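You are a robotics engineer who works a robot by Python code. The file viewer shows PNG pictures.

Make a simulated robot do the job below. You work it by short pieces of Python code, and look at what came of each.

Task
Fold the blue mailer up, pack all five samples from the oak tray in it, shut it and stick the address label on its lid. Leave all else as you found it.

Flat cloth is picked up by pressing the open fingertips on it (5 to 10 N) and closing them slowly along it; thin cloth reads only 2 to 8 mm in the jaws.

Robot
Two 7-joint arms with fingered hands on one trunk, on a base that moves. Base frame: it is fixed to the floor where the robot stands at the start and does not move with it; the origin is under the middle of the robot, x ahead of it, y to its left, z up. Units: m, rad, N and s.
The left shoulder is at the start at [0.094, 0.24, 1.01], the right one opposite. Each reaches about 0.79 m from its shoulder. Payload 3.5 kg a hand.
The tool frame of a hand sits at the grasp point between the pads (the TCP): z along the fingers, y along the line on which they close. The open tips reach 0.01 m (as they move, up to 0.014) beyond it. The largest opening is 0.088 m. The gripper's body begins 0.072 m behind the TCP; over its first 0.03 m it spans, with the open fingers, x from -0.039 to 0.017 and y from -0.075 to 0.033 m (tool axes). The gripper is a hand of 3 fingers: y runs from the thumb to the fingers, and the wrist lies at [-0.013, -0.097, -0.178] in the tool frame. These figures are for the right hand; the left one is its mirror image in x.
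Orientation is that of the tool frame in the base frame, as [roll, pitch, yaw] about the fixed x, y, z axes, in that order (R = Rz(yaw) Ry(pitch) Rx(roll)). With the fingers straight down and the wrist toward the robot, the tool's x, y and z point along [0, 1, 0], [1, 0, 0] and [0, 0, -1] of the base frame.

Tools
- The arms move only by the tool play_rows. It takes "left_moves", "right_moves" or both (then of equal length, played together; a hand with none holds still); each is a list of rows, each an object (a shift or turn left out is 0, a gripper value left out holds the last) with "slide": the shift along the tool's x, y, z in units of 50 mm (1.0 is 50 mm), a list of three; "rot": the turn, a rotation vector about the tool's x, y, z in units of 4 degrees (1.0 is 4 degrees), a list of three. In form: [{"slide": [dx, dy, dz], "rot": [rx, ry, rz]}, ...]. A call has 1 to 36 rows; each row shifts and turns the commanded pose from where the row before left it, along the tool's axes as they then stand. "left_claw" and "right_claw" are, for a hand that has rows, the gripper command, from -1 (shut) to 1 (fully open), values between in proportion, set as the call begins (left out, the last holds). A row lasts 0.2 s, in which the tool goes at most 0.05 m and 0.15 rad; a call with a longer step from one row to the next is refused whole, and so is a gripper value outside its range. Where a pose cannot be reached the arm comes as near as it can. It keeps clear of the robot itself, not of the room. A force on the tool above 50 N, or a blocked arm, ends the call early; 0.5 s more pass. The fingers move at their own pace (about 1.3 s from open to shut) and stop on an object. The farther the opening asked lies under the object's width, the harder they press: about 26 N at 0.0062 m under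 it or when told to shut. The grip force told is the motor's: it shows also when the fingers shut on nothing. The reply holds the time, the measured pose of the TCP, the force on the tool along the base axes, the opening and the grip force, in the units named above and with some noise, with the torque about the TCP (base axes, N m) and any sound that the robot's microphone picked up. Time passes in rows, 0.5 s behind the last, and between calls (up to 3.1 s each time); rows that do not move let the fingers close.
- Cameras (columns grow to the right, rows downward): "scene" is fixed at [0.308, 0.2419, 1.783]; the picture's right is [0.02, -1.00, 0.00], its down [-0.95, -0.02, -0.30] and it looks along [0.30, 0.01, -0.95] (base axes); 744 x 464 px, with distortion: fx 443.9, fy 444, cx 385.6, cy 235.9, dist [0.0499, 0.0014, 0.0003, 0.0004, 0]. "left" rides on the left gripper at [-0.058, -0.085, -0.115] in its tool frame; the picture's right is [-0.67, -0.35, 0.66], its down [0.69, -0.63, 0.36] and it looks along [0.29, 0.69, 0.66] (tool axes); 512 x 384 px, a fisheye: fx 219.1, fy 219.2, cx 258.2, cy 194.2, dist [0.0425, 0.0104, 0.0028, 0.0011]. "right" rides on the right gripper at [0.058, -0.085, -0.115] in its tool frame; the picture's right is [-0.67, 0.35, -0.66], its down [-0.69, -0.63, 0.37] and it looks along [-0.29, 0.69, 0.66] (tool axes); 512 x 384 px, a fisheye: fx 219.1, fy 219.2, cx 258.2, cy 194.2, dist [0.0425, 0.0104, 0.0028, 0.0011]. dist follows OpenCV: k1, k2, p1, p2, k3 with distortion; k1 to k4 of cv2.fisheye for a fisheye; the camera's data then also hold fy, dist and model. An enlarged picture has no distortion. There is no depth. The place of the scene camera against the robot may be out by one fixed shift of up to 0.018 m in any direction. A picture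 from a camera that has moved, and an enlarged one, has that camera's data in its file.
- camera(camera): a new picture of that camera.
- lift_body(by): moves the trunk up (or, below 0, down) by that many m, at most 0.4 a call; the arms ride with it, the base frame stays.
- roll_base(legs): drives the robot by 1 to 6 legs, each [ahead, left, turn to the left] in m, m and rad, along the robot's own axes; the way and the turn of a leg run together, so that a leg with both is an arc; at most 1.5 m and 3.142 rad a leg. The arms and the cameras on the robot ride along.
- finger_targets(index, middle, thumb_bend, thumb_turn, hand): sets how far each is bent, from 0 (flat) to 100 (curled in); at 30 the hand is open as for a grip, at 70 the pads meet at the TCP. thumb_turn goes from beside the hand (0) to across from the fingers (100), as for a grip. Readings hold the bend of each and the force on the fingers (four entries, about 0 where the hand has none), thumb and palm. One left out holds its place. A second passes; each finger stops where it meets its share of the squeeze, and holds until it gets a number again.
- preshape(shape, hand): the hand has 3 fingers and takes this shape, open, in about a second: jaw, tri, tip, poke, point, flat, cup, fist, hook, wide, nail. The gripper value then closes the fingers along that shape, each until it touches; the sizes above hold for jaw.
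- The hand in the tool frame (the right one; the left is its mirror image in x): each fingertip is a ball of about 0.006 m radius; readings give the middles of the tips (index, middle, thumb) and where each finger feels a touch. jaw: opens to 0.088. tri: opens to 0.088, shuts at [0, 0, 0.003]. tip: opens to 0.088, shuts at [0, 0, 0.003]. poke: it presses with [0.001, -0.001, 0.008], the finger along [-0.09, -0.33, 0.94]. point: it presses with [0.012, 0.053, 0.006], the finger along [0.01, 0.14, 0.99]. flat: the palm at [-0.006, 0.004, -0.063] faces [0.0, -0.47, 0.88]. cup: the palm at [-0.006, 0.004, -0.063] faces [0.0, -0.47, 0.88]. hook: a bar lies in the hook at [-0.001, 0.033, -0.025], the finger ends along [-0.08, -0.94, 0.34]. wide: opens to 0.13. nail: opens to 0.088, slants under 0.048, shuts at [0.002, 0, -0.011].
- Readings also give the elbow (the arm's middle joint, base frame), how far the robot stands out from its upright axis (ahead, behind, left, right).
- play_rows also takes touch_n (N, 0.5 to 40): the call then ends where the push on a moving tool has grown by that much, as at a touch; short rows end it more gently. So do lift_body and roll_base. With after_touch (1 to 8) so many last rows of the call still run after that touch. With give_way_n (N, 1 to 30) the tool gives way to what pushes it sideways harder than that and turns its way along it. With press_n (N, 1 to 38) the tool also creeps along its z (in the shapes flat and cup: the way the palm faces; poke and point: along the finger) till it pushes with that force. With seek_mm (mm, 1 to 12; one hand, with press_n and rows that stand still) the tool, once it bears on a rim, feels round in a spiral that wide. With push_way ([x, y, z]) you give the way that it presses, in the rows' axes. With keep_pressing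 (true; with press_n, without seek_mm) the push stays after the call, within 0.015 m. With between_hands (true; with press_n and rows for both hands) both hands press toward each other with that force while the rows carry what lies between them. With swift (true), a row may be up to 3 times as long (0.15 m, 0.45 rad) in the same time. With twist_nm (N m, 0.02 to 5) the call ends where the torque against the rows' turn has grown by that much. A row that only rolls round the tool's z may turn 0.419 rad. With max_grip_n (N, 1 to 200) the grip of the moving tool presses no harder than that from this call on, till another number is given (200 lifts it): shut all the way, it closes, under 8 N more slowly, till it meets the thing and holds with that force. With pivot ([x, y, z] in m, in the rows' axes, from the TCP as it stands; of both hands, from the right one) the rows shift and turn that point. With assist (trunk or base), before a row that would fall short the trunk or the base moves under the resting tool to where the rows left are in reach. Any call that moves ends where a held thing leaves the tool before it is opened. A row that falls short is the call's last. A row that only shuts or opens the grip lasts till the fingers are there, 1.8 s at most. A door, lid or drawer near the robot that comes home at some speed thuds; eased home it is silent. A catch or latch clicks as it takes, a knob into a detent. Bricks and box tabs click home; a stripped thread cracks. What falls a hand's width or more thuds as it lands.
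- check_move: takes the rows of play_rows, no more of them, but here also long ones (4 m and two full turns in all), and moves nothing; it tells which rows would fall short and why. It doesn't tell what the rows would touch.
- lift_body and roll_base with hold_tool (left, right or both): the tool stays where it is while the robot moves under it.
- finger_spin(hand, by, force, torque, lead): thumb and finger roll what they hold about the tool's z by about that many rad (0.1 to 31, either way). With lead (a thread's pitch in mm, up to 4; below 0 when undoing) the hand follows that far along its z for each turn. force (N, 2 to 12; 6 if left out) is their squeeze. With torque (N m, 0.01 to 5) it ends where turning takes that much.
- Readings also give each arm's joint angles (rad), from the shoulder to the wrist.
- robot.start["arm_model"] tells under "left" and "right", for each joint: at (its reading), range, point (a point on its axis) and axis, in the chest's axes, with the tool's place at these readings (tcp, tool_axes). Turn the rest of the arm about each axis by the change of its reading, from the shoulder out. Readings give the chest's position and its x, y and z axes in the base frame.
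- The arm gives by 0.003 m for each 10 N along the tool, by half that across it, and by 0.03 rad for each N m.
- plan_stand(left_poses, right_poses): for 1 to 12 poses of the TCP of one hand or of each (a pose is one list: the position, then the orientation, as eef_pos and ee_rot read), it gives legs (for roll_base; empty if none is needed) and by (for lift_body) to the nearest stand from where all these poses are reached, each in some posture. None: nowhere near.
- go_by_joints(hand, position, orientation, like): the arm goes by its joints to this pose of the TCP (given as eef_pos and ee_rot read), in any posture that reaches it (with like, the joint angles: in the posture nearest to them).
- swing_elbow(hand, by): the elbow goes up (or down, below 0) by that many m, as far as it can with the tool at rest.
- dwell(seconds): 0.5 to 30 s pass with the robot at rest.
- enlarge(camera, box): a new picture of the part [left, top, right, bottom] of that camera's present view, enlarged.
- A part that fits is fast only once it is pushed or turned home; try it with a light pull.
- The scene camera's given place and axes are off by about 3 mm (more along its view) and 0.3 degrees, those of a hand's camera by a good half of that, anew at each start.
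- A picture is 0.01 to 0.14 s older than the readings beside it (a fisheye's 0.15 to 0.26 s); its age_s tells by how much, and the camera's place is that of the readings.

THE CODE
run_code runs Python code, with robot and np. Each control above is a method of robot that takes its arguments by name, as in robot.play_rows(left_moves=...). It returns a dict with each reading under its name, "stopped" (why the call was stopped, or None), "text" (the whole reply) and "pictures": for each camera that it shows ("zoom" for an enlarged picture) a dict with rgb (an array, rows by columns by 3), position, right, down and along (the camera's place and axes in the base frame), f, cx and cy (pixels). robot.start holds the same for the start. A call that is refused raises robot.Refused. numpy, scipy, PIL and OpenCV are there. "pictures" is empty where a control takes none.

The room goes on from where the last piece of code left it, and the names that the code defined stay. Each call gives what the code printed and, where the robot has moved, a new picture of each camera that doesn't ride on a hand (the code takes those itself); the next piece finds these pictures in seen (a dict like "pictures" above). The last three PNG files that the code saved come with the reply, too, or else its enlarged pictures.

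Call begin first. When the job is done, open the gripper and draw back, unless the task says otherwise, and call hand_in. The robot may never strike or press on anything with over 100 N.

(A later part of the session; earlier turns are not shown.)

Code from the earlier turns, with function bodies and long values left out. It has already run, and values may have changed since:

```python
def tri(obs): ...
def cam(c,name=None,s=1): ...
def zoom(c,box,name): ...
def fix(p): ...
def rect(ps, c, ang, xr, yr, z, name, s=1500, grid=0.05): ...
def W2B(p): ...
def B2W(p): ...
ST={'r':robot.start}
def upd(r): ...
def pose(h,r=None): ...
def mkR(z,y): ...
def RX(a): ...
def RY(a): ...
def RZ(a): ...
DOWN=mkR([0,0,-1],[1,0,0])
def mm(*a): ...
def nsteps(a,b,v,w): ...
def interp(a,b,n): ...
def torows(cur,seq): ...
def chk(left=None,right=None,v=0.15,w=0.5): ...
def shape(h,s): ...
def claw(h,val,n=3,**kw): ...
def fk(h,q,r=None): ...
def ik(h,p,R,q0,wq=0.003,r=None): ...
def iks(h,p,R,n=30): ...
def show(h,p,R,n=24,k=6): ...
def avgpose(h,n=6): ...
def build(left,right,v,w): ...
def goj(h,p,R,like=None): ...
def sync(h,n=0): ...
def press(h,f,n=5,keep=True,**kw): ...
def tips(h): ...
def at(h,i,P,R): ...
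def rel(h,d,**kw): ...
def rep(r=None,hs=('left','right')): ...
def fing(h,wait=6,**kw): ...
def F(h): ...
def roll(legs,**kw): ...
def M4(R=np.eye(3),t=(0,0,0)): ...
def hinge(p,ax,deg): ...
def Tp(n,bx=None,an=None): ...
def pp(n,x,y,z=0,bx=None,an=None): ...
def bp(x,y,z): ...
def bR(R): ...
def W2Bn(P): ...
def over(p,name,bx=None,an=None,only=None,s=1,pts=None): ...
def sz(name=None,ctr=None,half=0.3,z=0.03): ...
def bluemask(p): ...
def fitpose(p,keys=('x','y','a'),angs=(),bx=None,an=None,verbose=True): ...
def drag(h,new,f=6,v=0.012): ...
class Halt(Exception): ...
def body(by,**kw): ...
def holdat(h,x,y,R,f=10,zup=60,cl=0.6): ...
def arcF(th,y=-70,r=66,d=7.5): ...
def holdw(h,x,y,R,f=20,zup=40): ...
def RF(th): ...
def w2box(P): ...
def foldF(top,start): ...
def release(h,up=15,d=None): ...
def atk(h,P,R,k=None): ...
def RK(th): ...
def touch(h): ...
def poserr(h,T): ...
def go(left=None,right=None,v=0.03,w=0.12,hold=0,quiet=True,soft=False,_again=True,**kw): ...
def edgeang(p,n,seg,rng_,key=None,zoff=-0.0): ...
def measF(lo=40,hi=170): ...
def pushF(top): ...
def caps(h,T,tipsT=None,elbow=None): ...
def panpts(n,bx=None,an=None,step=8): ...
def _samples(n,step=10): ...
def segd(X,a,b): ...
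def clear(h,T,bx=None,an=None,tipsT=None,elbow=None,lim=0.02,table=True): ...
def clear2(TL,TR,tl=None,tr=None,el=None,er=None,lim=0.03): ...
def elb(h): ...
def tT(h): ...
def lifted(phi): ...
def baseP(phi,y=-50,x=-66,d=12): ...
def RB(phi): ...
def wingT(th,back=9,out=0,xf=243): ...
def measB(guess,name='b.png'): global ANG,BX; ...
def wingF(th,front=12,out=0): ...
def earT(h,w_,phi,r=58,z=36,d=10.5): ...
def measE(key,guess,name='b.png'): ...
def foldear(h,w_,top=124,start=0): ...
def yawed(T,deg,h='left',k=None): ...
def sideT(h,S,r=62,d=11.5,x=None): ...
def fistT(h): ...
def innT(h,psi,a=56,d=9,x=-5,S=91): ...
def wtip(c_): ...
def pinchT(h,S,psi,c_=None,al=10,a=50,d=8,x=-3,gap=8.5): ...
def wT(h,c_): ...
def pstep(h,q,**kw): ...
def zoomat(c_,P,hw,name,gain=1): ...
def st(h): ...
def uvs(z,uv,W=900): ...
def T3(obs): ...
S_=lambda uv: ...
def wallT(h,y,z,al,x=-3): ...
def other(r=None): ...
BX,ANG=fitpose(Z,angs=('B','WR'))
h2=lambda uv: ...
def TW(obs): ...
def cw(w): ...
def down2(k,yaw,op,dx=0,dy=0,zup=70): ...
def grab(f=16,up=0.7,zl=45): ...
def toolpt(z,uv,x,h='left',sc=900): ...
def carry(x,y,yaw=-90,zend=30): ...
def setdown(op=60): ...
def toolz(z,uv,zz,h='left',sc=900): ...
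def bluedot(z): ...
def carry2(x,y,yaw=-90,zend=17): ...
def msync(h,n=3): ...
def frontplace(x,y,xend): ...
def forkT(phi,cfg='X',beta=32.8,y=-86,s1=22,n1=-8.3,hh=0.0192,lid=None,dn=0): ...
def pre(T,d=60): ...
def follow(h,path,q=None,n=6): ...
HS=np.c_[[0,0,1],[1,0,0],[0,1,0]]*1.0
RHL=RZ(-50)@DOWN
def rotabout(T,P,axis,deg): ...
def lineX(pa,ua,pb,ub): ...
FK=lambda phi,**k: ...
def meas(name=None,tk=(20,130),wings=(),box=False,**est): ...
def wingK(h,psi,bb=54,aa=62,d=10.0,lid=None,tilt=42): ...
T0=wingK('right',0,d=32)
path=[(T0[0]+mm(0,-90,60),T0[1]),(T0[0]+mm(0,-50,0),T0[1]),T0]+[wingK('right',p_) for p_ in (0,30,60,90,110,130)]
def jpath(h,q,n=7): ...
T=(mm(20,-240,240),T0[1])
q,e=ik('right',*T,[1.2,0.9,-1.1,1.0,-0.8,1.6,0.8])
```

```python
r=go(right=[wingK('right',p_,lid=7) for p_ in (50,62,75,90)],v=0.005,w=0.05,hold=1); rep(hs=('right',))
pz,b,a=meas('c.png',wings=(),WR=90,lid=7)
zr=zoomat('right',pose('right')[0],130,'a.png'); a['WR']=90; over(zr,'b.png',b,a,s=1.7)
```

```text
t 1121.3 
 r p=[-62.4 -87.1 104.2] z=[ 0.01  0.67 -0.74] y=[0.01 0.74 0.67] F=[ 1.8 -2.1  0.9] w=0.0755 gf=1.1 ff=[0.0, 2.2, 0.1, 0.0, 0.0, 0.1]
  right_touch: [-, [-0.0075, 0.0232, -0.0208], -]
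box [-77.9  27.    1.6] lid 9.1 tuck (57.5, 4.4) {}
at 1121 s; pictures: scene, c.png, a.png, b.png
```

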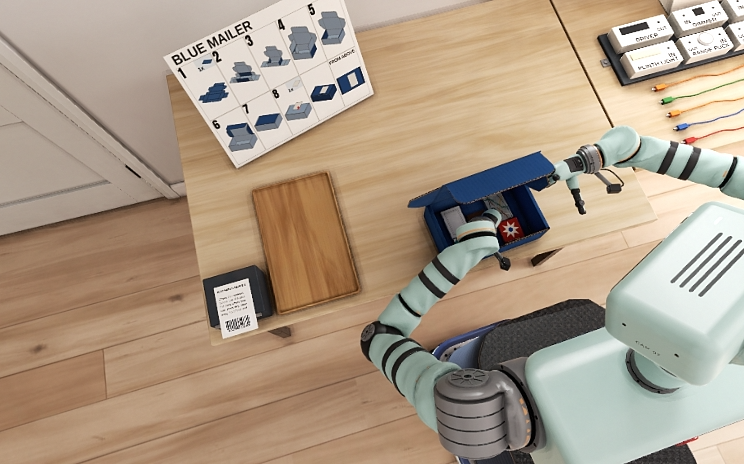

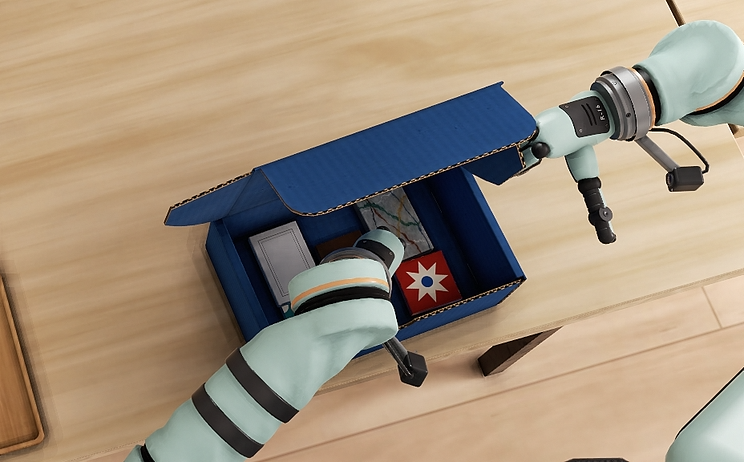

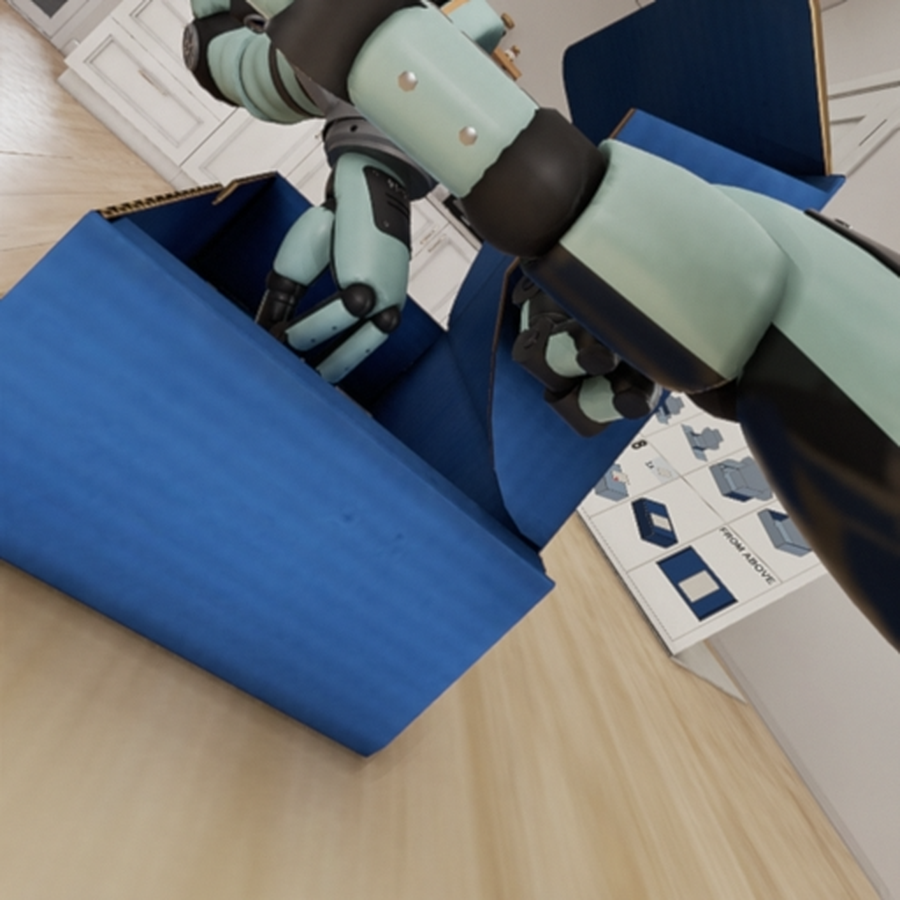

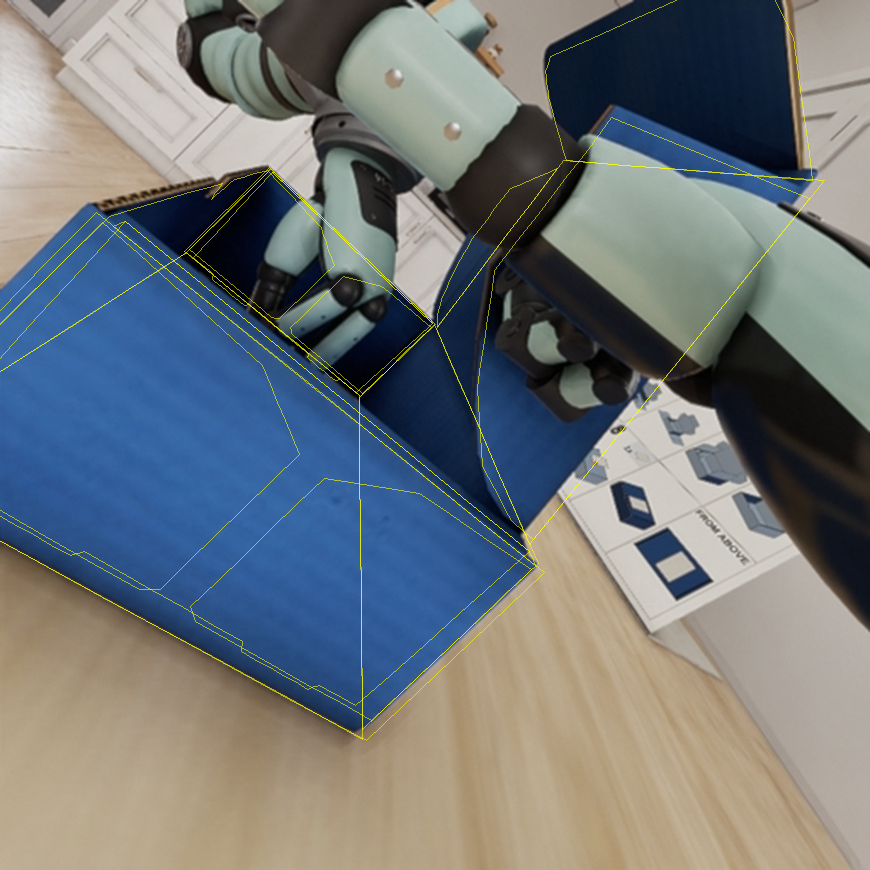

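```python
r=go(right=[wingK('right',p_,lid=l_) for p_,l_ in ((100,8),(110,7),(120,6),(128,5))],v=0.005,w=0.05,hold=1); rep(hs=('right',))
pz,b,a=meas(wings=('WR',),WR=128,lid=6)
zr=zoomat('right',pose('right')[0],130,'a.png'); a['WR']=128; over(zr,'a.png',b,a,s=1.7)
r=go(right=[wingK('right',p_,lid=6) for p_ in (118,108,98,88,78)]+[wingK('right',78,lid=6,d=45)],v=0.006,w=0.05,hold=1); rep(hs=('right',))
pz,b,a=meas('c.png',wings=('WR',),WR=88,lid=6)
zr=zoomat('right',pose('right')[0],130,'b.png'); over(zr,'b.png',b,a,s=1.7)
```

```text
t 1124.0 
 r p=[-63.3 -52.4 106.5] z=[ 0.07  0.67 -0.74] y=[0.08 0.74 0.67] F=[-0.9 -2.1  0.5] w=0.0755 gf=0.8 ff=[0.1, 1.9, 0.0, 0.0, 0.1, 0.1]
  right_touch: [-, [-0.0123, 0.0234, -0.0224], -]
box [-77.9  27.    1.6] lid 1.3 tuck (57.0, 13.0) {'WR': 127.4}
t 1127.5 
 r p=[ -45.4 -129.8  105.8] z=[-0.01  0.67 -0.74] y=[-0.01  0.74  0.67] F=[ 0.4 -0.8 -0.3] w=0.0755 gf=0.2 ff=[0.1, 0.1, 0.0, 0.0, 0.0, 0.0]
box [-77.9  27.    1.6] lid 1.1 tuck (56.0, 15.8) {'WR': 84.7}
at 1128 s; pictures: scene, a.png, c.png, b.png
```

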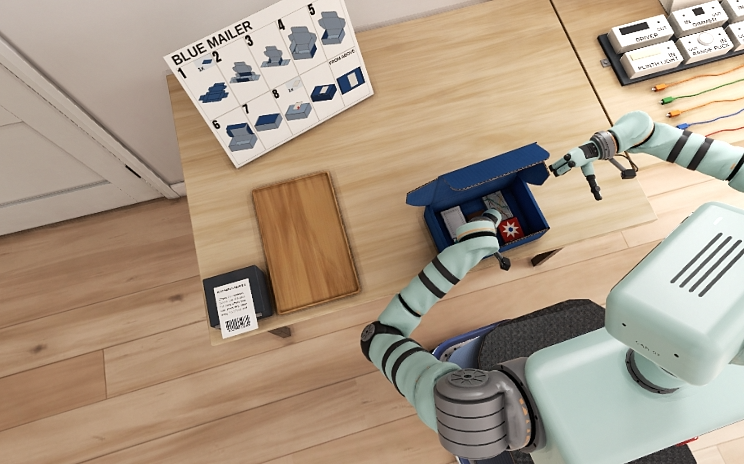

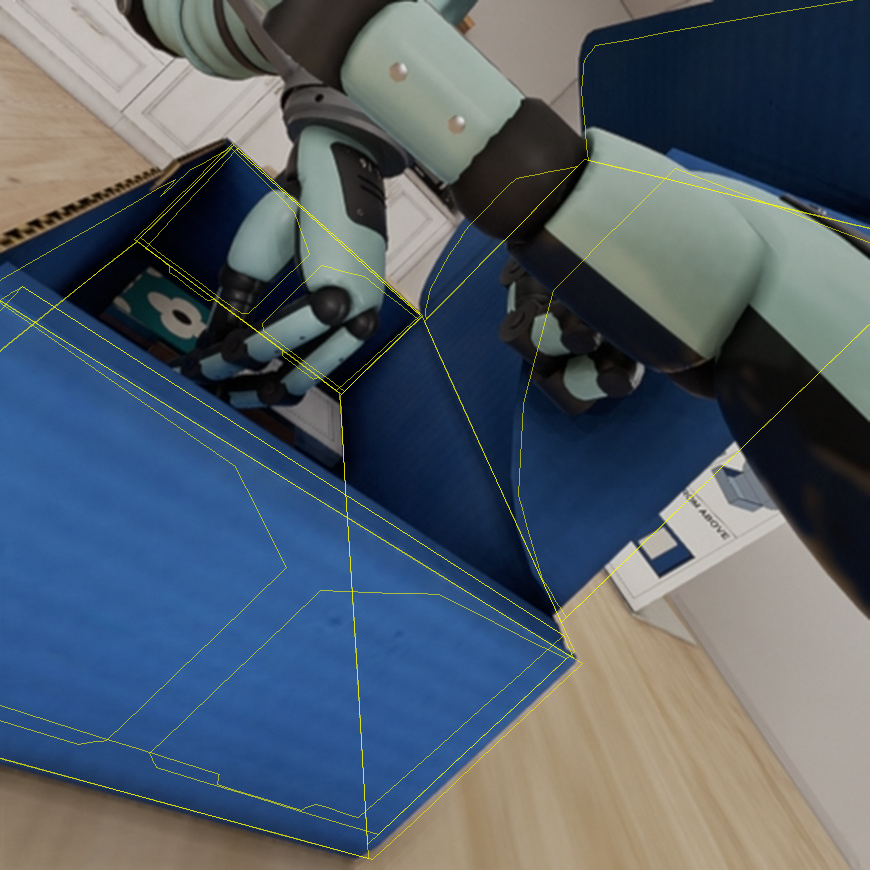

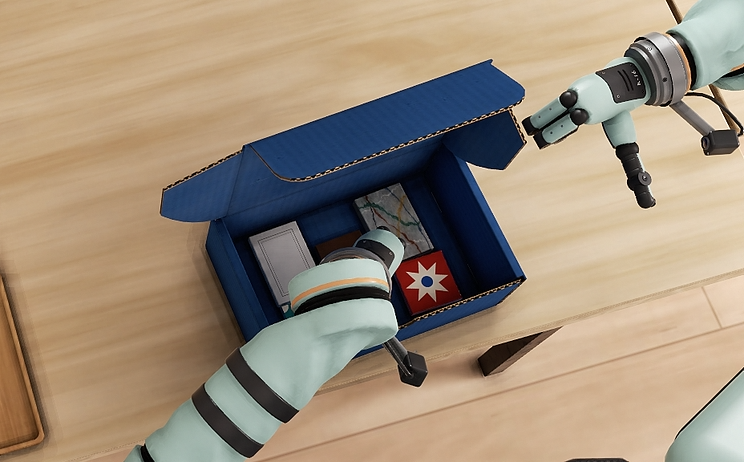

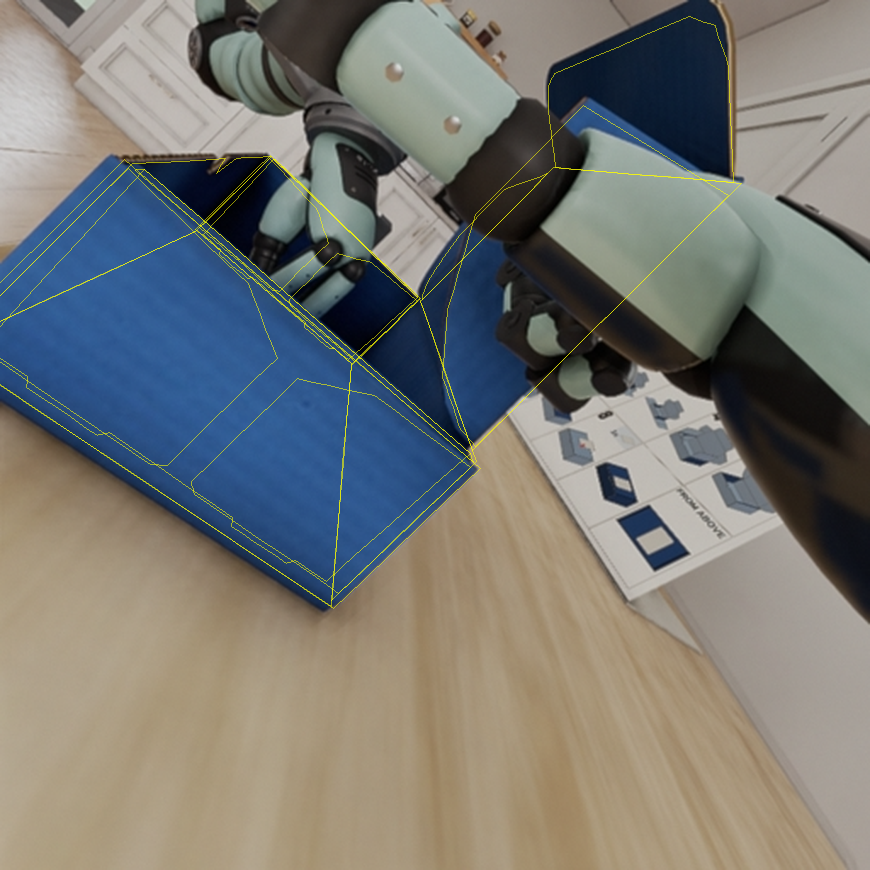

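```python
ANG.update(lid=1.1,tuck=56.5)
r=go(right=[wingK('right',p_,lid=l_) for p_,l_ in ((80,2),(92,2),(104,3),(116,4),(126,4),(133,4))],v=0.006,w=0.05,hold=1); rep(hs=('right',))
r=go(right=[wingK('right',p_,lid=3) for p_ in (122,112,102,92,82)]+[wingK('right',80,lid=3,d=50)],v=0.006,w=0.05,hold=1)
pz,b,a=meas('c.png',wings=('WR','WL'),WR=90)
ANG['lid']=a['lid']; print(edgeang(pz,'WR',[(224,-179),(270,-179)],(70,110)))
over(pz,'b.png',b,a,s=1.5)
```

```text
t 1131.8 
 r p=[-56.3 -46.2 107.2] z=[ 0.07  0.67 -0.74] y=[0.08 0.74 0.67] F=[ 0.1 -2.  -0.6] w=0.0755 gf=1.1 ff=[0.1, 1.9, 0.0, 0.0, 0.1, 0.0]
  right_touch: [-, [-0.0134, 0.022, -0.0218], -]
box [-77.9  27.    1.6] lid -0.2 tuck (57.0, 16.3) {'WR': 92.4, 'WL': 3.6}
(89.5, 5.2)
at 1136 s; pictures: scene, c.png, b.png
```

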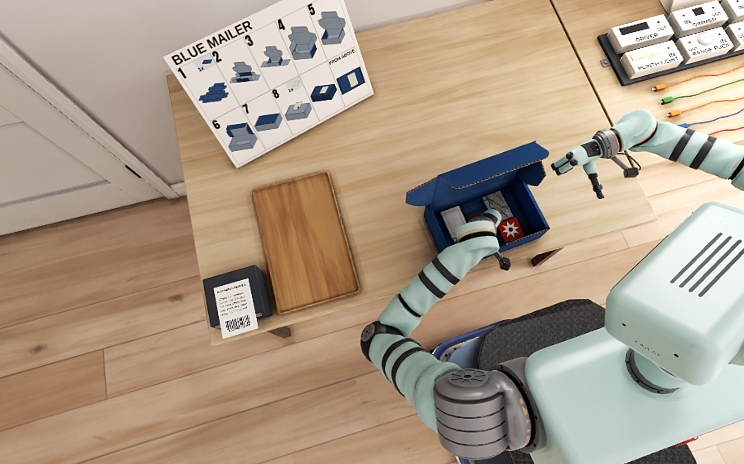

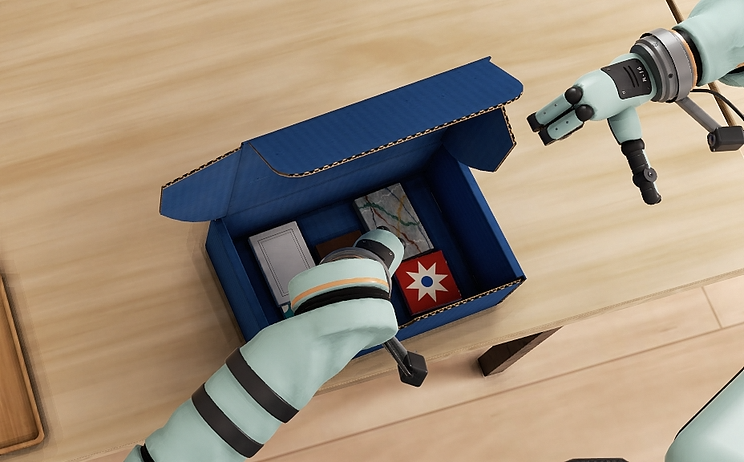

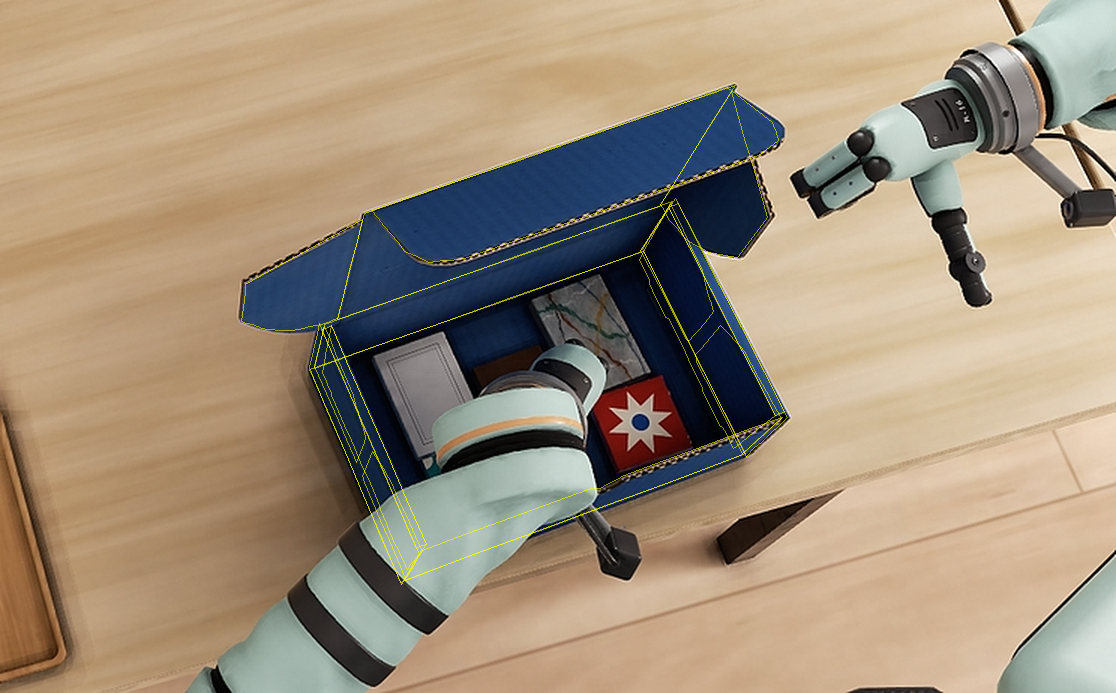

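```python
ANG.update(lid=0,tuck=57,WR=91,WL=1)
release('left',20); rep(hs=('left',))
go(left=[(bp(-30,10,125),bR(RHL)),(mm(-110,230,170),RZ(-60)@DOWN),(mm(-60,330,230),RZ(-70)@DOWN)])
go(right=(mm(-80,-200,160),bR(RZ(75)@RY(-30)@DOWN)))
shape('right','jaw')
RHR=RZ(52)@DOWN
pth=[(bp(-45,-110,135),bR(RZ(60)@RY(-10)@DOWN)),(bp(-32,-8,125),bR(RHR)),(bp(-20,0,20),bR(RHR))]
follow('right',pth); r=chk(right=pth)
T0=wingK('left',0,d=32); T=(mm(0,300,250),T0[1])
q,e=ik('left',*T,[1.2,0.9,-1.1,1.0,-0.8,1.6,0.8]); print(np.round(q,2),e,ST['r']['left_joint angles']); jpath('left',q)
```

```text
t 1137.2 
 l p=[-96.3  26.8  41.7] z=[ 0.  0. -1.] y=[ 0.66 -0.75 -0.  ] F=[-0.1  1.2  0.6] w=0.0001 gf=26.1 ff=[0.1, 0.1, 0.1, 0.0, 0.0, 0.0]
   [ 0.71  1.13 -0.57  2.41 -2.33  1.15  3.  ] err 0.000 margin 0.00 [-290. -456.  239.]
   [ 0.95  0.6  -0.72  2.22 -2.86  1.8   3.  ] err 0.040 margin 0.00 [-207. -322.  175.]
   [ 0.8   0.57 -0.85  2.02 -2.86  1.44  3.  ] err 0.060 margin 0.00 [-245. -324.  138.]
every row is in reach
right fingertips at the last pose, as now bent (base frame): [[0.66, 0.044, 0.737], [0.675, 0.04, 0.736], [0.633, -0.052, 0.738]]
[ 1.25  1.3  -1.04  1.19 -0.8   1.9   0.86] 3.5292990789885616e-06 [0.644, 1.141, 0.103, 1.93, 2.384, -1.993, 0.115]
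   [-63. 330. 231.] [-85. 425. 409.] []
   [ 50. 319. 245.] [-49. 419. 390.] []
   [151. 337. 292.] [-18. 418. 370.] []
   [189. 333. 356.] [  7. 423. 351.] []
   [159. 288. 375.] [ 26. 436. 335.] []
   [ 87. 259. 320.] [ 40. 457. 323.] []
   [  0. 300. 250.] [ 47. 485. 317.] []
at 1143 s; pictures: scene
```

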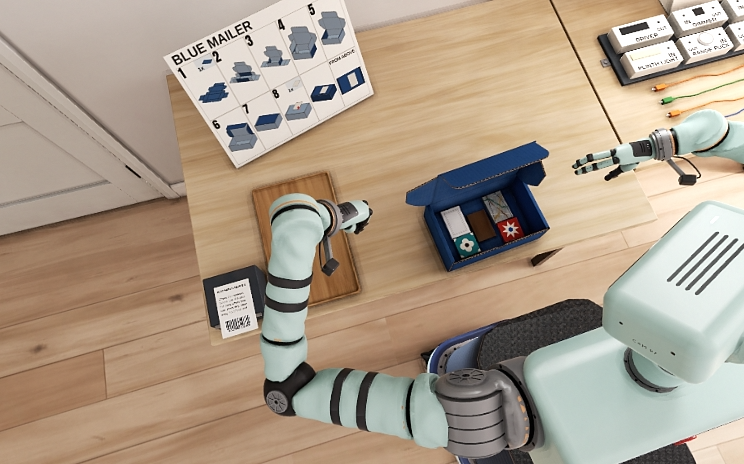

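```python
goj('left',*T,like=q)
go(right=pth[:2],right_claw=-1,v=0.02); print(ST['r']['right_joint angles'],elb('right'))
go(right=(bp(-20,0,40),bR(RHR)),v=0.015)
r=go(right=(bp(-20,0,15),None),v=0.003,touch_n=3); rep(r,('right',))
press('right',15,n=6)
shape('left','fist'); fing('left',thumb_bend=30,thumb_turn=0)
T0=wingK('left',0,d=32)
path=[(T0[0]+mm(0,90,60),T0[1]),(T0[0]+mm(0,50,0),T0[1]),T0]+[wingK('left',p_,lid=l_) for p_,l_ in ((0,0),(30,5),(60,10),(90,10),(110,8),(133,5))]
r=chk(left=path)
```

```text
t 1147.2 
 l p=[  2.4 299.7 250.1] z=[-0.12 -0.66 -0.74] y=[-0.14 -0.73  0.67] F=[-0.5  0.1  0.1] w=0.0001 gf=25.7 ff=[0.0, 0.0, 0.1, 0.1, 0.0, 0.0]
  q [1.243, 1.3, -1.038, 1.201, -0.791, 1.887, 0.859] elbow [-240.  509.  348.]
[2.135, 0.843, -2.03, 2.267, 0.867, -0.686, 1.656] [-0.152  -0.2909  0.4864]
t 1156.2 STOP: stopped in row 9 (right hand): the force on the tool changed by as much as was asked; the commanded pose now l
 r p=[-97.4  27.2  21. ] z=[ 0. -0. -1.] y=[ 0.59  0.81 -0.  ] F=[ 0.3  0.8 -0.2] w=0.0000 gf=26.0 ff=[0.0, 0.0, 0.0, 0.0, 0.0, 0.0]
t 1157.7 
 r p=[-97.   28.9  20.5] z=[ 0.  0. -1.] y=[0.59 0.81 0.  ] F=[ 1.4 -1.5 14.6] w=0.0000 gf=26.2 ff=[0.0, 0.0, 0.1, 0.0, 0.0, 0.1]
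left [100.0, 100.0, 30.0, 1.0] [[-0.0043, -0.0054, -0.0484], [0.0079, -0.0056, -0.0477], [-0.091, -0.0236, -0.0671]]
every row is in reach
left fingertips at the last pose, as now bent (base frame): [[0.638, 0.108, 0.859], [0.649, 0.114, 0.858], [0.55, 0.088, 0.86]]
at 1162 s; pictures: scene
```

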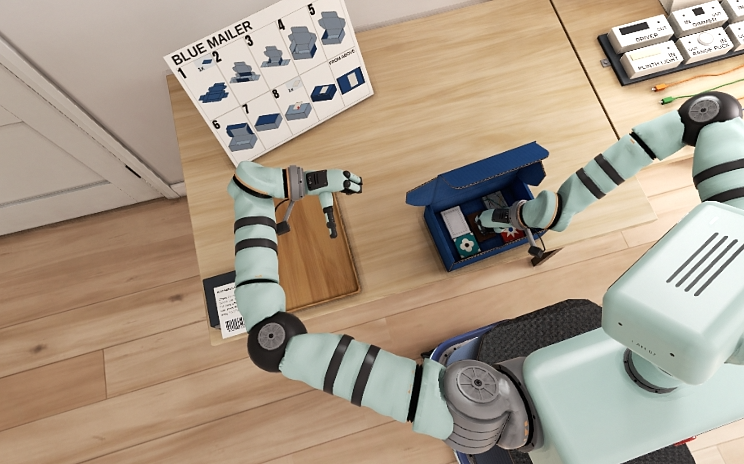

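```python
go(left=path[:3],v=0.015,hold=1)
r=go(left=[wingK('left',p_,lid=l_) for p_,l_ in ((0,0),(12,2),(25,4),(38,6),(50,8))],v=0.005,w=0.05,hold=1); rep()
pz,b,a=meas(wings=('WL',),WL=45,lid=12)
r=go(left=[wingK('left',p_,lid=a['lid']-1) for p_ in (55,66,78,90)],v=0.005,w=0.05,hold=1); rep(hs=('left',))
pz,b,a=meas('c.png',wings=(),WL=90,lid=12)
zl=zoomat('left',pose('left')[0],130,'a.png'); over(zl,'a.png',b,a,s=1.7)
```

```text
t 1169.8 
 l p=[-43.2 176.1 105.4] z=[-0.03 -0.67 -0.74] y=[-0.03 -0.74  0.67] F=[2.3 1.  0. ] w=0.0754 gf=1.0 ff=[2.4, 0.0, 0.1, 0.0, 0.0, 0.1]
 r p=[-97.   28.8  20.4] z=[-0.  0. -1.] y=[0.59 0.81 0.  ] F=[-0.4 -0.2 15.7] w=0.0000 gf=26.0 ff=[0.1, 0.1, 0.0, 0.0, 0.0, 0.0]
  left_touch: [[-0.0117, 0.0194, -0.0249], -, -]
box [-77.9  27.    1.6] lid 12.2 tuck (59.5, 4.7) {'WL': 63.6}
t 1172.3 
 l p=[-70.6 142.5  99.2] z=[ 0.05 -0.67 -0.74] y=[ 0.05 -0.74  0.67] F=[0.3 2.3 0.4] w=0.0756 gf=1.0 ff=[0.1, 2.0, 0.0, 0.1, 0.0, 0.0]
  left_touch: [-, [0.0078, 0.0237, -0.0214], -]
box [-77.9  27.    1.6] lid 8.5 tuck (58.0, 5.1) {}
at 1172 s; pictures: scene, c.png, a.png
```

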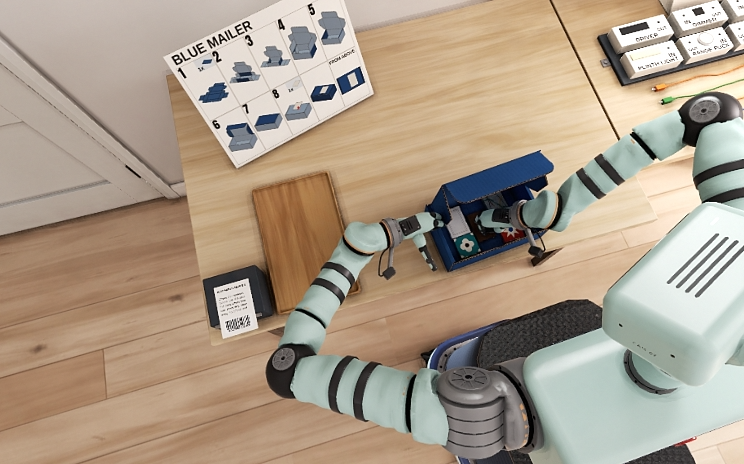

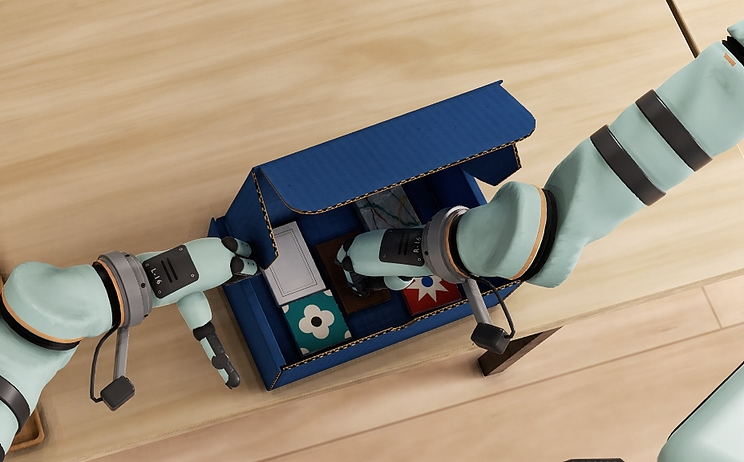

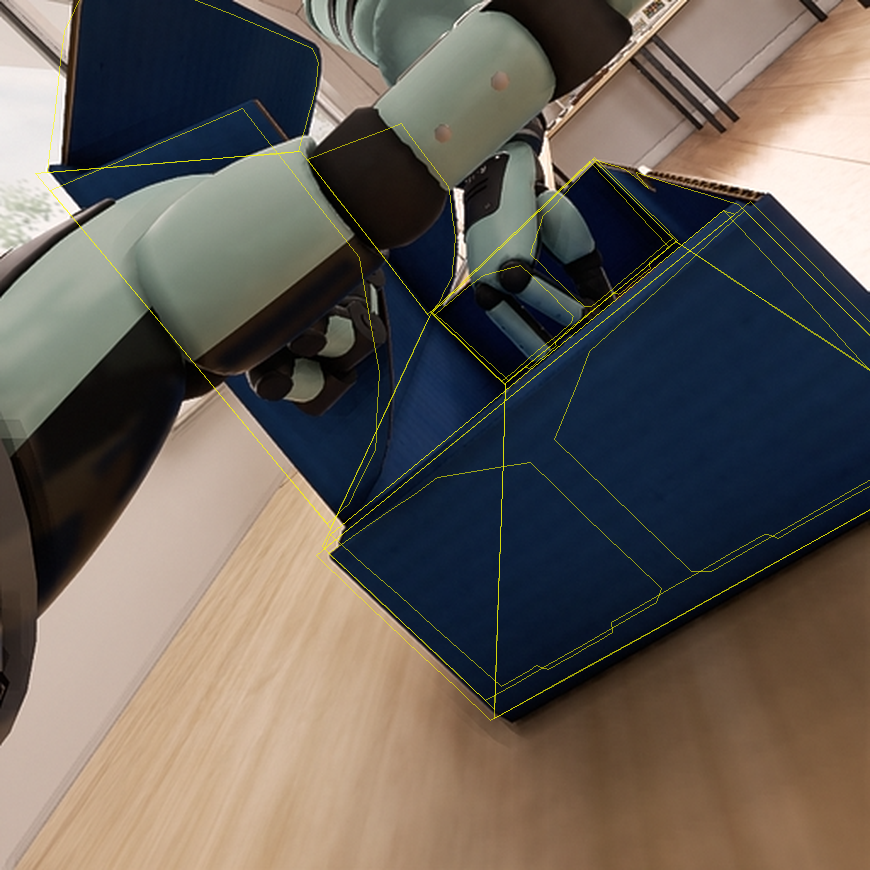

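```python
r=go(left=[wingK('left',p_,lid=l_) for p_,l_ in ((100,8),(110,6),(121,5),(131,4))],v=0.005,w=0.05,hold=1); rep(hs=('left',))
r=go(left=[wingK('left',p_,lid=3) for p_ in (122,112,102,92,82)]+[wingK('left',80,lid=3,d=50)],v=0.006,w=0.05,hold=1)
pz,b,a=meas('c.png',wings=(),WL=90,lid=1)
ANG['lid']=a['lid']; wl=edgeang(pz,'WL',[(224,179),(270,179)],(70,110)); wl2=edgeang(pz,'WL',[(276,173),(296,116)],(70,110)); print(wl,wl2,edgeang(pz,'WR',[(224,-179),(270,-179)],(70,110)))
a['WL']=wl[0]; over(pz,'b.png',b,a,s=1.5)
```

```text
t 1175.0 
 l p=[-62.1 104.6 108.4] z=[ 0.11 -0.66 -0.74] y=[ 0.12 -0.73  0.67] F=[-0.3  2.  -0.4] w=0.0756 gf=1.1 ff=[0.0, 2.2, 0.0, 0.0, 0.0, 0.0]
  left_touch: [-, [0.0124, 0.0231, -0.0218], -]
box [-77.9  27.    1.6] lid -0.1 tuck (56.5, 16.5) {}
(89.5, 1.6) (86.5, 5.9) (89.0, 4.4)
at 1179 s; pictures: scene, c.png, b.png
```

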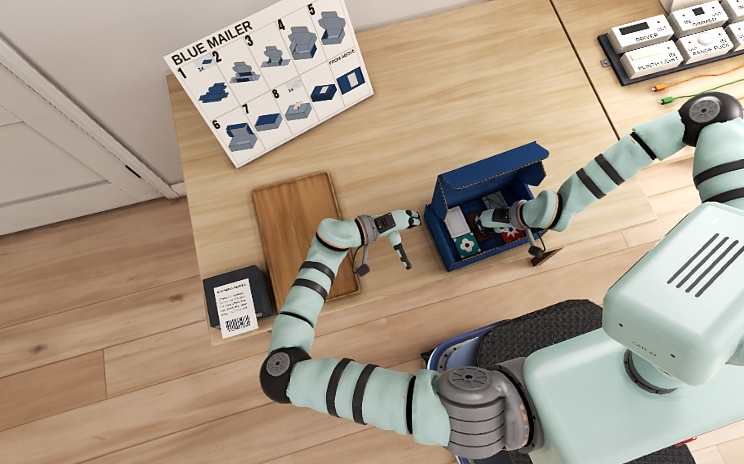

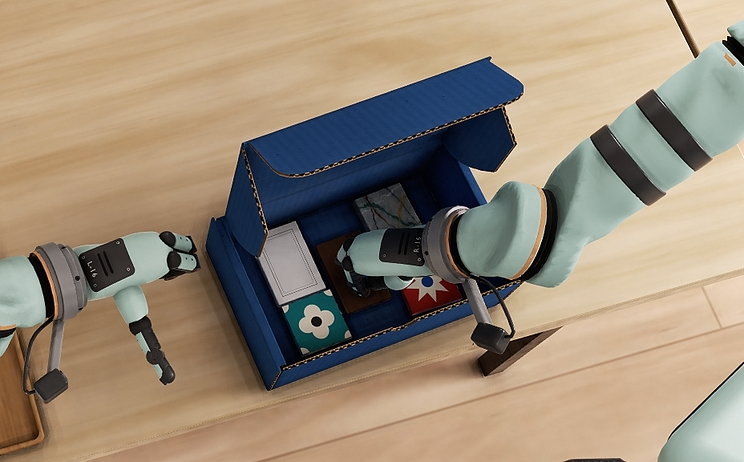

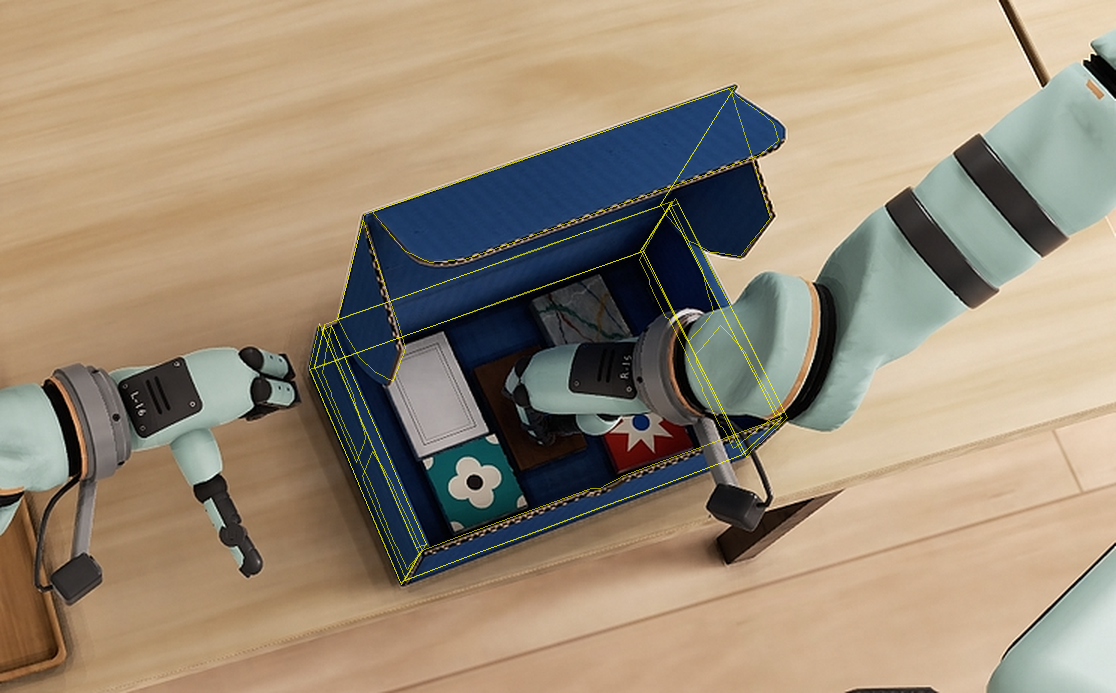

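```python
r=go(left=[wingK('left',p_,lid=l_) for p_,l_ in ((82,2),(94,2),(106,3),(118,4),(127,4),(134,4))],v=0.006,w=0.05,hold=1)
r=go(left=[wingK('left',p_,lid=3) for p_ in (123,112,102,92,82)]+[wingK('left',80,lid=3,d=50)],v=0.006,w=0.05,hold=1)
pz,b,a=meas(wings=(),WL=90,lid=1)
ANG['lid']=a['lid']; wl=edgeang(pz,'WL',[(224,179),(270,179)],(70,110)); wl2=edgeang(pz,'WL',[(276,173),(296,116)],(70,110)); print(wl,wl2)
ANG['WL']=91.5
release('right',20)
go(right=[(bp(-32,-8,125),bR(RHR)),(bp(-90,-60,140),bR(RHR))],v=0.02)
shape('right','fist'); fing('right',thumb_bend=30,thumb_turn=0)
FS=np.array([[0.005,0.014,-0.029],[-0.009,0.017,-0.0265],[0.005,-0.008,-0.033],[-0.008,-0.006,-0.031]]); FR=0.0085
def fistT(h,P,n,R,gap=0):
    "fist touching the plane through P (outward normal n), its knuckles' middle over P"
    S=FS.copy()
    if h=='left': S[:,0]*=-1
    Sw=S@R.T; c=Sw[:2].mean(0); dep=(Sw@n).min()-FR
    t=np.array(P,float)-(c-n*(c@n))-n*dep+n*gap/1000
    return (t,R)
def lidT(h,lid,aa=115,y=78,gap=0,R=None):
    an=dict(ANG);an['lid']=lid; M=Tp('lid',None,an); n=-M[:3,2]
    if R is None: R=bR(RZ(-np.interp(lid,[0,50],[100,88]))@RY(-np.interp(lid,[10,70],[42,25]))@DOWN)
    return fistT(h,pp('lid',155+aa,y,-1.25,an=an),n,R,gap)
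RT=RZ(38)@RY(-42)@DOWN
def tuckT(lid,phi,s=42,y=35,gap=0):
    an=dict(ANG);an.update(lid=lid,tuck=phi); M=Tp('tuck',None,an)
    return fistT('right',pp('tuck',305+s,y,-1.25,an=an),-M[:3,2],bR(RT),gap)
STOP=fistT('right',bp(-78.3,50,58),-bR(np.eye(3))[:,0],bR(RT),gap=2)
pr=[(STOP[0]+mm(-20,-40,70),STOP[1]),(STOP[0]+mm(-20,0,0),STOP[1]),STOP,(STOP[0]+mm(-70,0,0),STOP[1]),tuckT(58,57,gap=30),tuckT(62,60),tuckT(62,85),tuckT(62,104),tuckT(70,103,s=38)]
for T in pr: print(np.round(w2box(T[0])))
r=chk(right=pr)
pl=[(lidT('left',0,gap=30)[0]+mm(-20,90,0),lidT('left',0)[1]),(lidT('left',0,gap=30)[0]+mm(0,60,0),lidT('left',0)[1]),lidT('left',0,gap=20),lidT('left',0),lidT('left',20),lidT('left',40),lidT('left',60,aa=70),lidT('left',70,aa=60),lidT('left',90,aa=60)]
r=chk(left=pl)
for l_,aa in ((0,115),(20,115),(40,100),(60,70),(70,60),(90,60)):
    an=dict(ANG);an['lid']=l_; T=lidT('left',l_,aa=aa); print(l_,np.round(w2box(T[0])),clear('left',T,an=an))
```

```text
box [-77.9  27.    1.6] lid -0.1 tuck (56.5, 16.2) {}
(108.5, 1.5) (94.0, 6.0)
right [100.0, 100.0, 30.0, 1.0] [[0.0046, -0.0044, -0.0482], [-0.0083, -0.0057, -0.0474], [0.0912, -0.0236, -0.0676]]
[-111.   16.   97.]
[-110.   56.   27.]
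[-90.  56.  27.]
[-160.   58.   27.]
[-103.   41.  153.]
[-94.  41. 109.]
[-86.  41.  92.]
[-76.  41.  82.]
[-80.  41.  65.]
right hand would fall short: row 1, 2, 3, 4, 5, 6, 7, 8, 9, 10 (row 1: joint 4 at its end (1 is at the shoulder); short by 0.044 m and 0.384 rad; another posture of the arm reaches the last pose; with assist the robot looks for a place from which the rows are in reach)
right fingertips at the last pose, as now bent (base frame): [[0.56, -0.015, 0.817], [0.571, -0.023, 0.816], [0.472, 0.006, 0.817]]
every row is in reach
left fingertips at the last pose, as now bent (base frame): [[0.642, 0.105, 0.825], [0.653, 0.11, 0.825], [0.552, 0.093, 0.835]]
0 [ 90.  71. 164.] [(1, 'palm', 'WL'), (1, 'palm', 'lid'), (2, 'palm', 'tuck'), (18, 'thenar', 'WL'), (18, 'thenar', 'lid')]
20 [ 52.  73. 163.] [(9, 'palm', 'WL'), (9, 'palm', 'lid'), (10, 'palm', 'tuck'), (16, 'thenar', 'WL'), (16, 'thenar', 'lid')]
40 [ 27.  76. 138.] [(16, 'thenar', 'WL'), (16, 'thenar', 'lid'), (19, 'palm', 'WL'), (19, 'palm', 'lid')]
60 [ 24.  79. 100.] [(17, 'thenar', 'WL'), (17, 'thenar', 'lid')]
70 [25. 80. 85.] [(18, 'thenar', 'WL'), (18, 'thenar', 'lid')]
90 [15. 80. 64.] [(11, 'thenar', 'ML'), (11, 'thenar', 'SL'), (16, 'thenar', 'IL'), (19, 'thenar', 'WL'), (19, 'thenar', 'lid')]
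at 1197 s; pictures: scene, 1102_zoom.png
```

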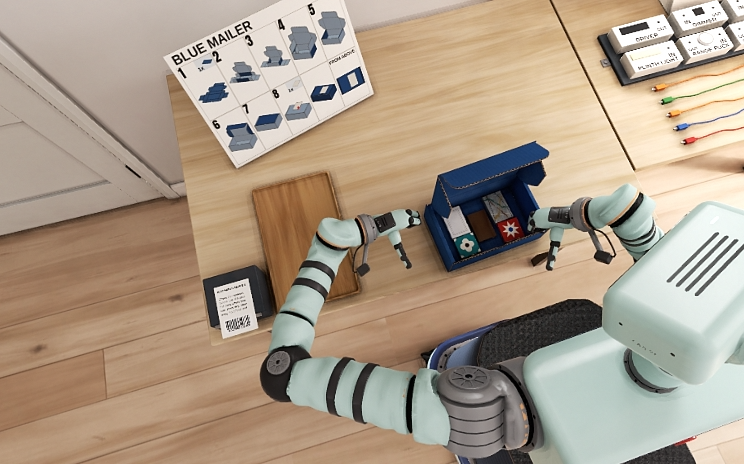

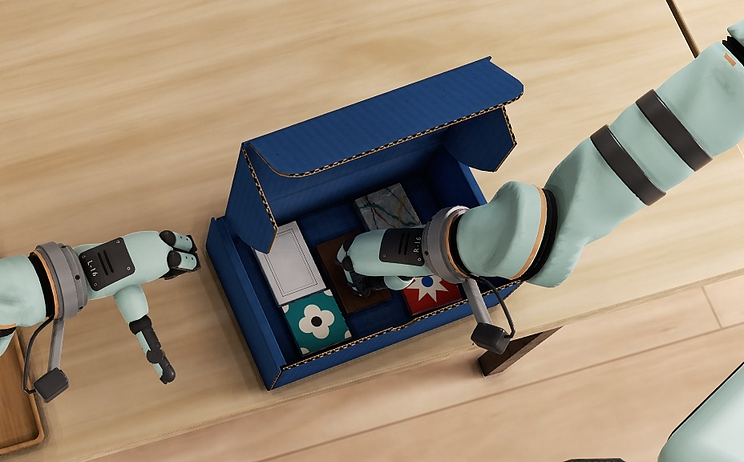

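```python
ANG['WL']=94
go(left=(mm(0,250,180),None))
roll([[-0.08,0,0]]); rep(); print(ST['r']['left_joint angles'],ST['r']['right_joint angles'])
def lidT(h,lid,aa=110,y=80,gap=0,R=None):
    an=dict(ANG);an['lid']=lid; M=Tp('lid',None,an); n=-M[:3,2]
    if R is None: R=bR(RZ(-np.interp(lid,[0,50],[95,88]))@RY(-np.interp(lid,[10,70],[42,25]))@DOWN)
    return fistT(h,pp('lid',155+aa,y,-1.25,an=an),n,R,gap)
pl=[(lidT('left',0,gap=25)[0]+mm(-20,100,0),lidT('left',0)[1]),(lidT('left',0,gap=25)[0]+mm(0,60,0),lidT('left',0)[1]),lidT('left',0,gap=20),lidT('left',0),lidT('left',20),lidT('left',40),lidT('left',60,aa=70),lidT('left',70,aa=60),lidT('left',90,aa=60)]
r=chk(left=pl)
r=chk(right=pr)
for T in pr[2:7:2]:
    print(np.round(w2box(T[0])))
    for m,q,e in iks('right',*T,n=20)[:5]: print('   %.2f'%m,np.round(q,2),np.round(e*1000))
```

```text
None [0.1791, -0.173, 0.344] [-557.   29.  358.]
t 1200.1 
 l p=[-78.9 249.  178.4] z=[ 0.03 -0.67 -0.74] y=[ 0.03 -0.74  0.67] F=[ 0.9 -0.3 -0.4] w=0.0756 gf=0.0 ff=[0.1, 0.0, 0.0, 0.1, 0.0, 0.0]
 r p=[-243.5  -33.1  137.8] z=[-0. -0. -1.] y=[ 0.6  0.8 -0. ] F=[ 0.3 -0.7 -0.2] w=0.0757 gf=0.0 ff=[0.0, 0.1, 0.0, 0.0, 0.0, 0.0]
[0.984, 1.295, -0.901, 1.489, -0.611, 1.302, 1.08] [0.614, 0.347, -0.407, 2.515, 1.634, -2.466, 1.157]
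every row is in reach
left fingertips at the last pose, as now bent (base frame): [[0.64, 0.106, 0.826], [0.65, 0.112, 0.826], [0.55, 0.095, 0.836]]
right hand would fall short: row 1, 2 (row 1: the arm would meet the robot's body; short by 0.033 m and 0.244 rad; another posture of the arm reaches the last pose; with assist the robot looks for a place from which the rows are in reach)
right fingertips at the last pose, as now bent (base frame): [[0.559, -0.016, 0.819], [0.57, -0.024, 0.818], [0.471, 0.003, 0.819]]
[-90.  56.  27.]
   0.52 [ 0.23  0.25 -0.75  2.   -0.09 -0.55  0.54] [-495. -266.   53.]
   0.51 [ 0.37  0.4  -0.9   2.   -0.31 -0.64  0.98] [-450. -300.   67.]
   0.50 [ 0.57  0.53 -1.11  2.01 -0.43 -0.8   1.41] [-393. -326.   97.]
   0.50 [ 0.68  0.58 -1.22  2.01  2.23  0.89 -2.03] [-365. -332.  114.]
   0.50 [ 0.68  0.58 -1.22  2.01  2.23  0.89 -2.03] [-365. -332.  114.]
[-103.   41.  153.]
   0.15 [ 0.2   0.03 -0.58  2.36  0.36 -1.1   0.25] [-506. -203.   48.]
   0.12 [ 1.77  0.69 -1.98  2.39  0.14 -1.68  2.58] [-204. -280.  372.]
   0.12 [ 1.    0.73 -1.25  2.39  2.44  1.32 -2.22] [-291. -351.  192.]
   0.11 [ 1.35  0.78 -1.59  2.4   0.05 -1.48  2.08] [-239. -336.  275.]
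   0.00 [ 0.28  0.16 -0.64  2.37  2.84  1.09  3.  ] [-478. -238.   51.]
[-86.  41.  92.]
   0.33 [ 0.21  0.17 -0.62  2.19  0.25 -0.8   0.29] [-501. -244.   49.]
   0.32 [ 0.27  0.26 -0.68  2.19  0.16 -0.8   0.48] [-480. -267.   54.]
   0.32 [ 0.32  0.32 -0.73  2.19  0.09 -0.81  0.61] [-464. -283.   60.]
   0.31 [ 0.6   0.57 -0.99  2.21 -0.13 -0.93  1.22] [-383. -337.  107.]
   0.31 [ 0.66  0.61 -1.06  2.21  2.48  0.97 -2.33] [-366. -344.  120.]
at 1200 s; pictures: scene
```

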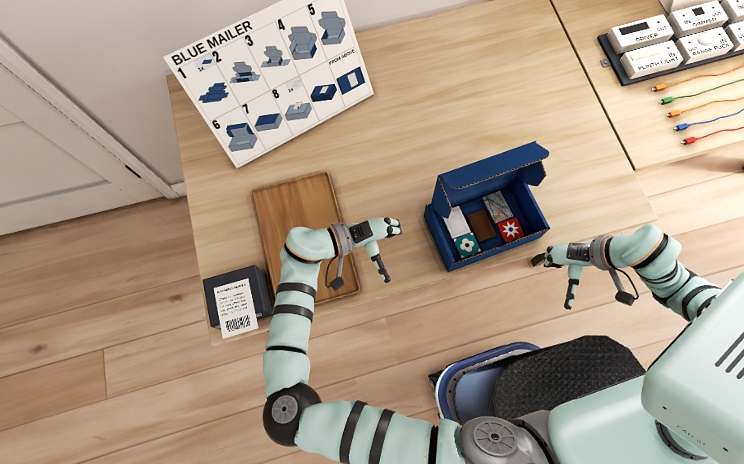

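```python
r=upd(robot.swing_elbow(hand='right',by=0.08)); print(r['stopped'],r['right_joint angles'],np.round(elb('right')*1000)); sync('right')
RT=RZ(48)@RY(-38)@DOWN
STOP=fistT('right',bp(-78.3,40,58),-bR(np.eye(3))[:,0],bR(RT),gap=2)
pr=[(bp(-95,-20,110),bR(RZ(52)@RY(-15)@DOWN)),(STOP[0]+mm(-18,-10,50),STOP[1]),(STOP[0]+mm(-18,0,0),STOP[1]),STOP,(STOP[0]+mm(-60,0,0),STOP[1]),(bp(-140,40,120),STOP[1]),tuckT(58,57,gap=30),tuckT(62,60),tuckT(62,85),tuckT(62,104),tuckT(70,103,s=38)]
follow('right',pr); r=chk(right=pr)
```

```text
None [0.634, 0.391, -0.429, 2.519, 1.611, -2.403, 1.154] [-364. -293.  100.]
   [ 0.47  0.19 -0.34  2.27  1.11 -1.81  0.41] err 0.000 margin 0.04 [-415. -247.   66.]
   [ 0.12  0.11 -0.5   2.21  0.7  -0.94 -0.12] err 0.000 margin 0.23 [-527. -231.   48.]
   [ 0.1   0.14 -0.55  2.06  0.68 -0.72 -0.25] err 0.000 margin 0.33 [-534. -238.   49.]
   [ 0.16  0.14 -0.52  2.01  0.71 -0.72 -0.25] err 0.000 margin 0.46 [-516. -238.   49.]
   [-0.03  0.14 -0.6   2.15  0.62 -0.71 -0.28] err 0.000 margin 0.36 [-577. -239.   54.]
   [ 0.08  0.03 -0.53  2.38  0.66 -1.15 -0.03] err 0.000 margin 0.14 [-542. -206.   49.]
   [ 0.24 -0.02 -0.44  2.35  0.74 -1.31  0.07] err 0.000 margin 0.14 [-491. -190.   49.]
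   [ 0.19  0.03 -0.45  2.24  0.73 -1.1  -0.06] err 0.000 margin 0.18 [-505. -206.   48.]
   [ 0.19  0.05 -0.45  2.18  0.74 -1.03 -0.11] err 0.000 margin 0.29 [-505. -212.   48.]
   [ 0.21  0.06 -0.44  2.13  0.76 -0.98 -0.14] err 0.000 margin 0.34 [-498. -215.   48.]
   [ 0.19  0.08 -0.45  2.09  0.75 -0.91 -0.2 ] err 0.000 margin 0.39 [-507. -220.   48.]
every row is in reach
right fingertips at the last pose, as now bent (base frame): [[0.563, -0.02, 0.821], [0.574, -0.026, 0.82], [0.472, -0.015, 0.823]]
at 1201 s; pictures: scene
```

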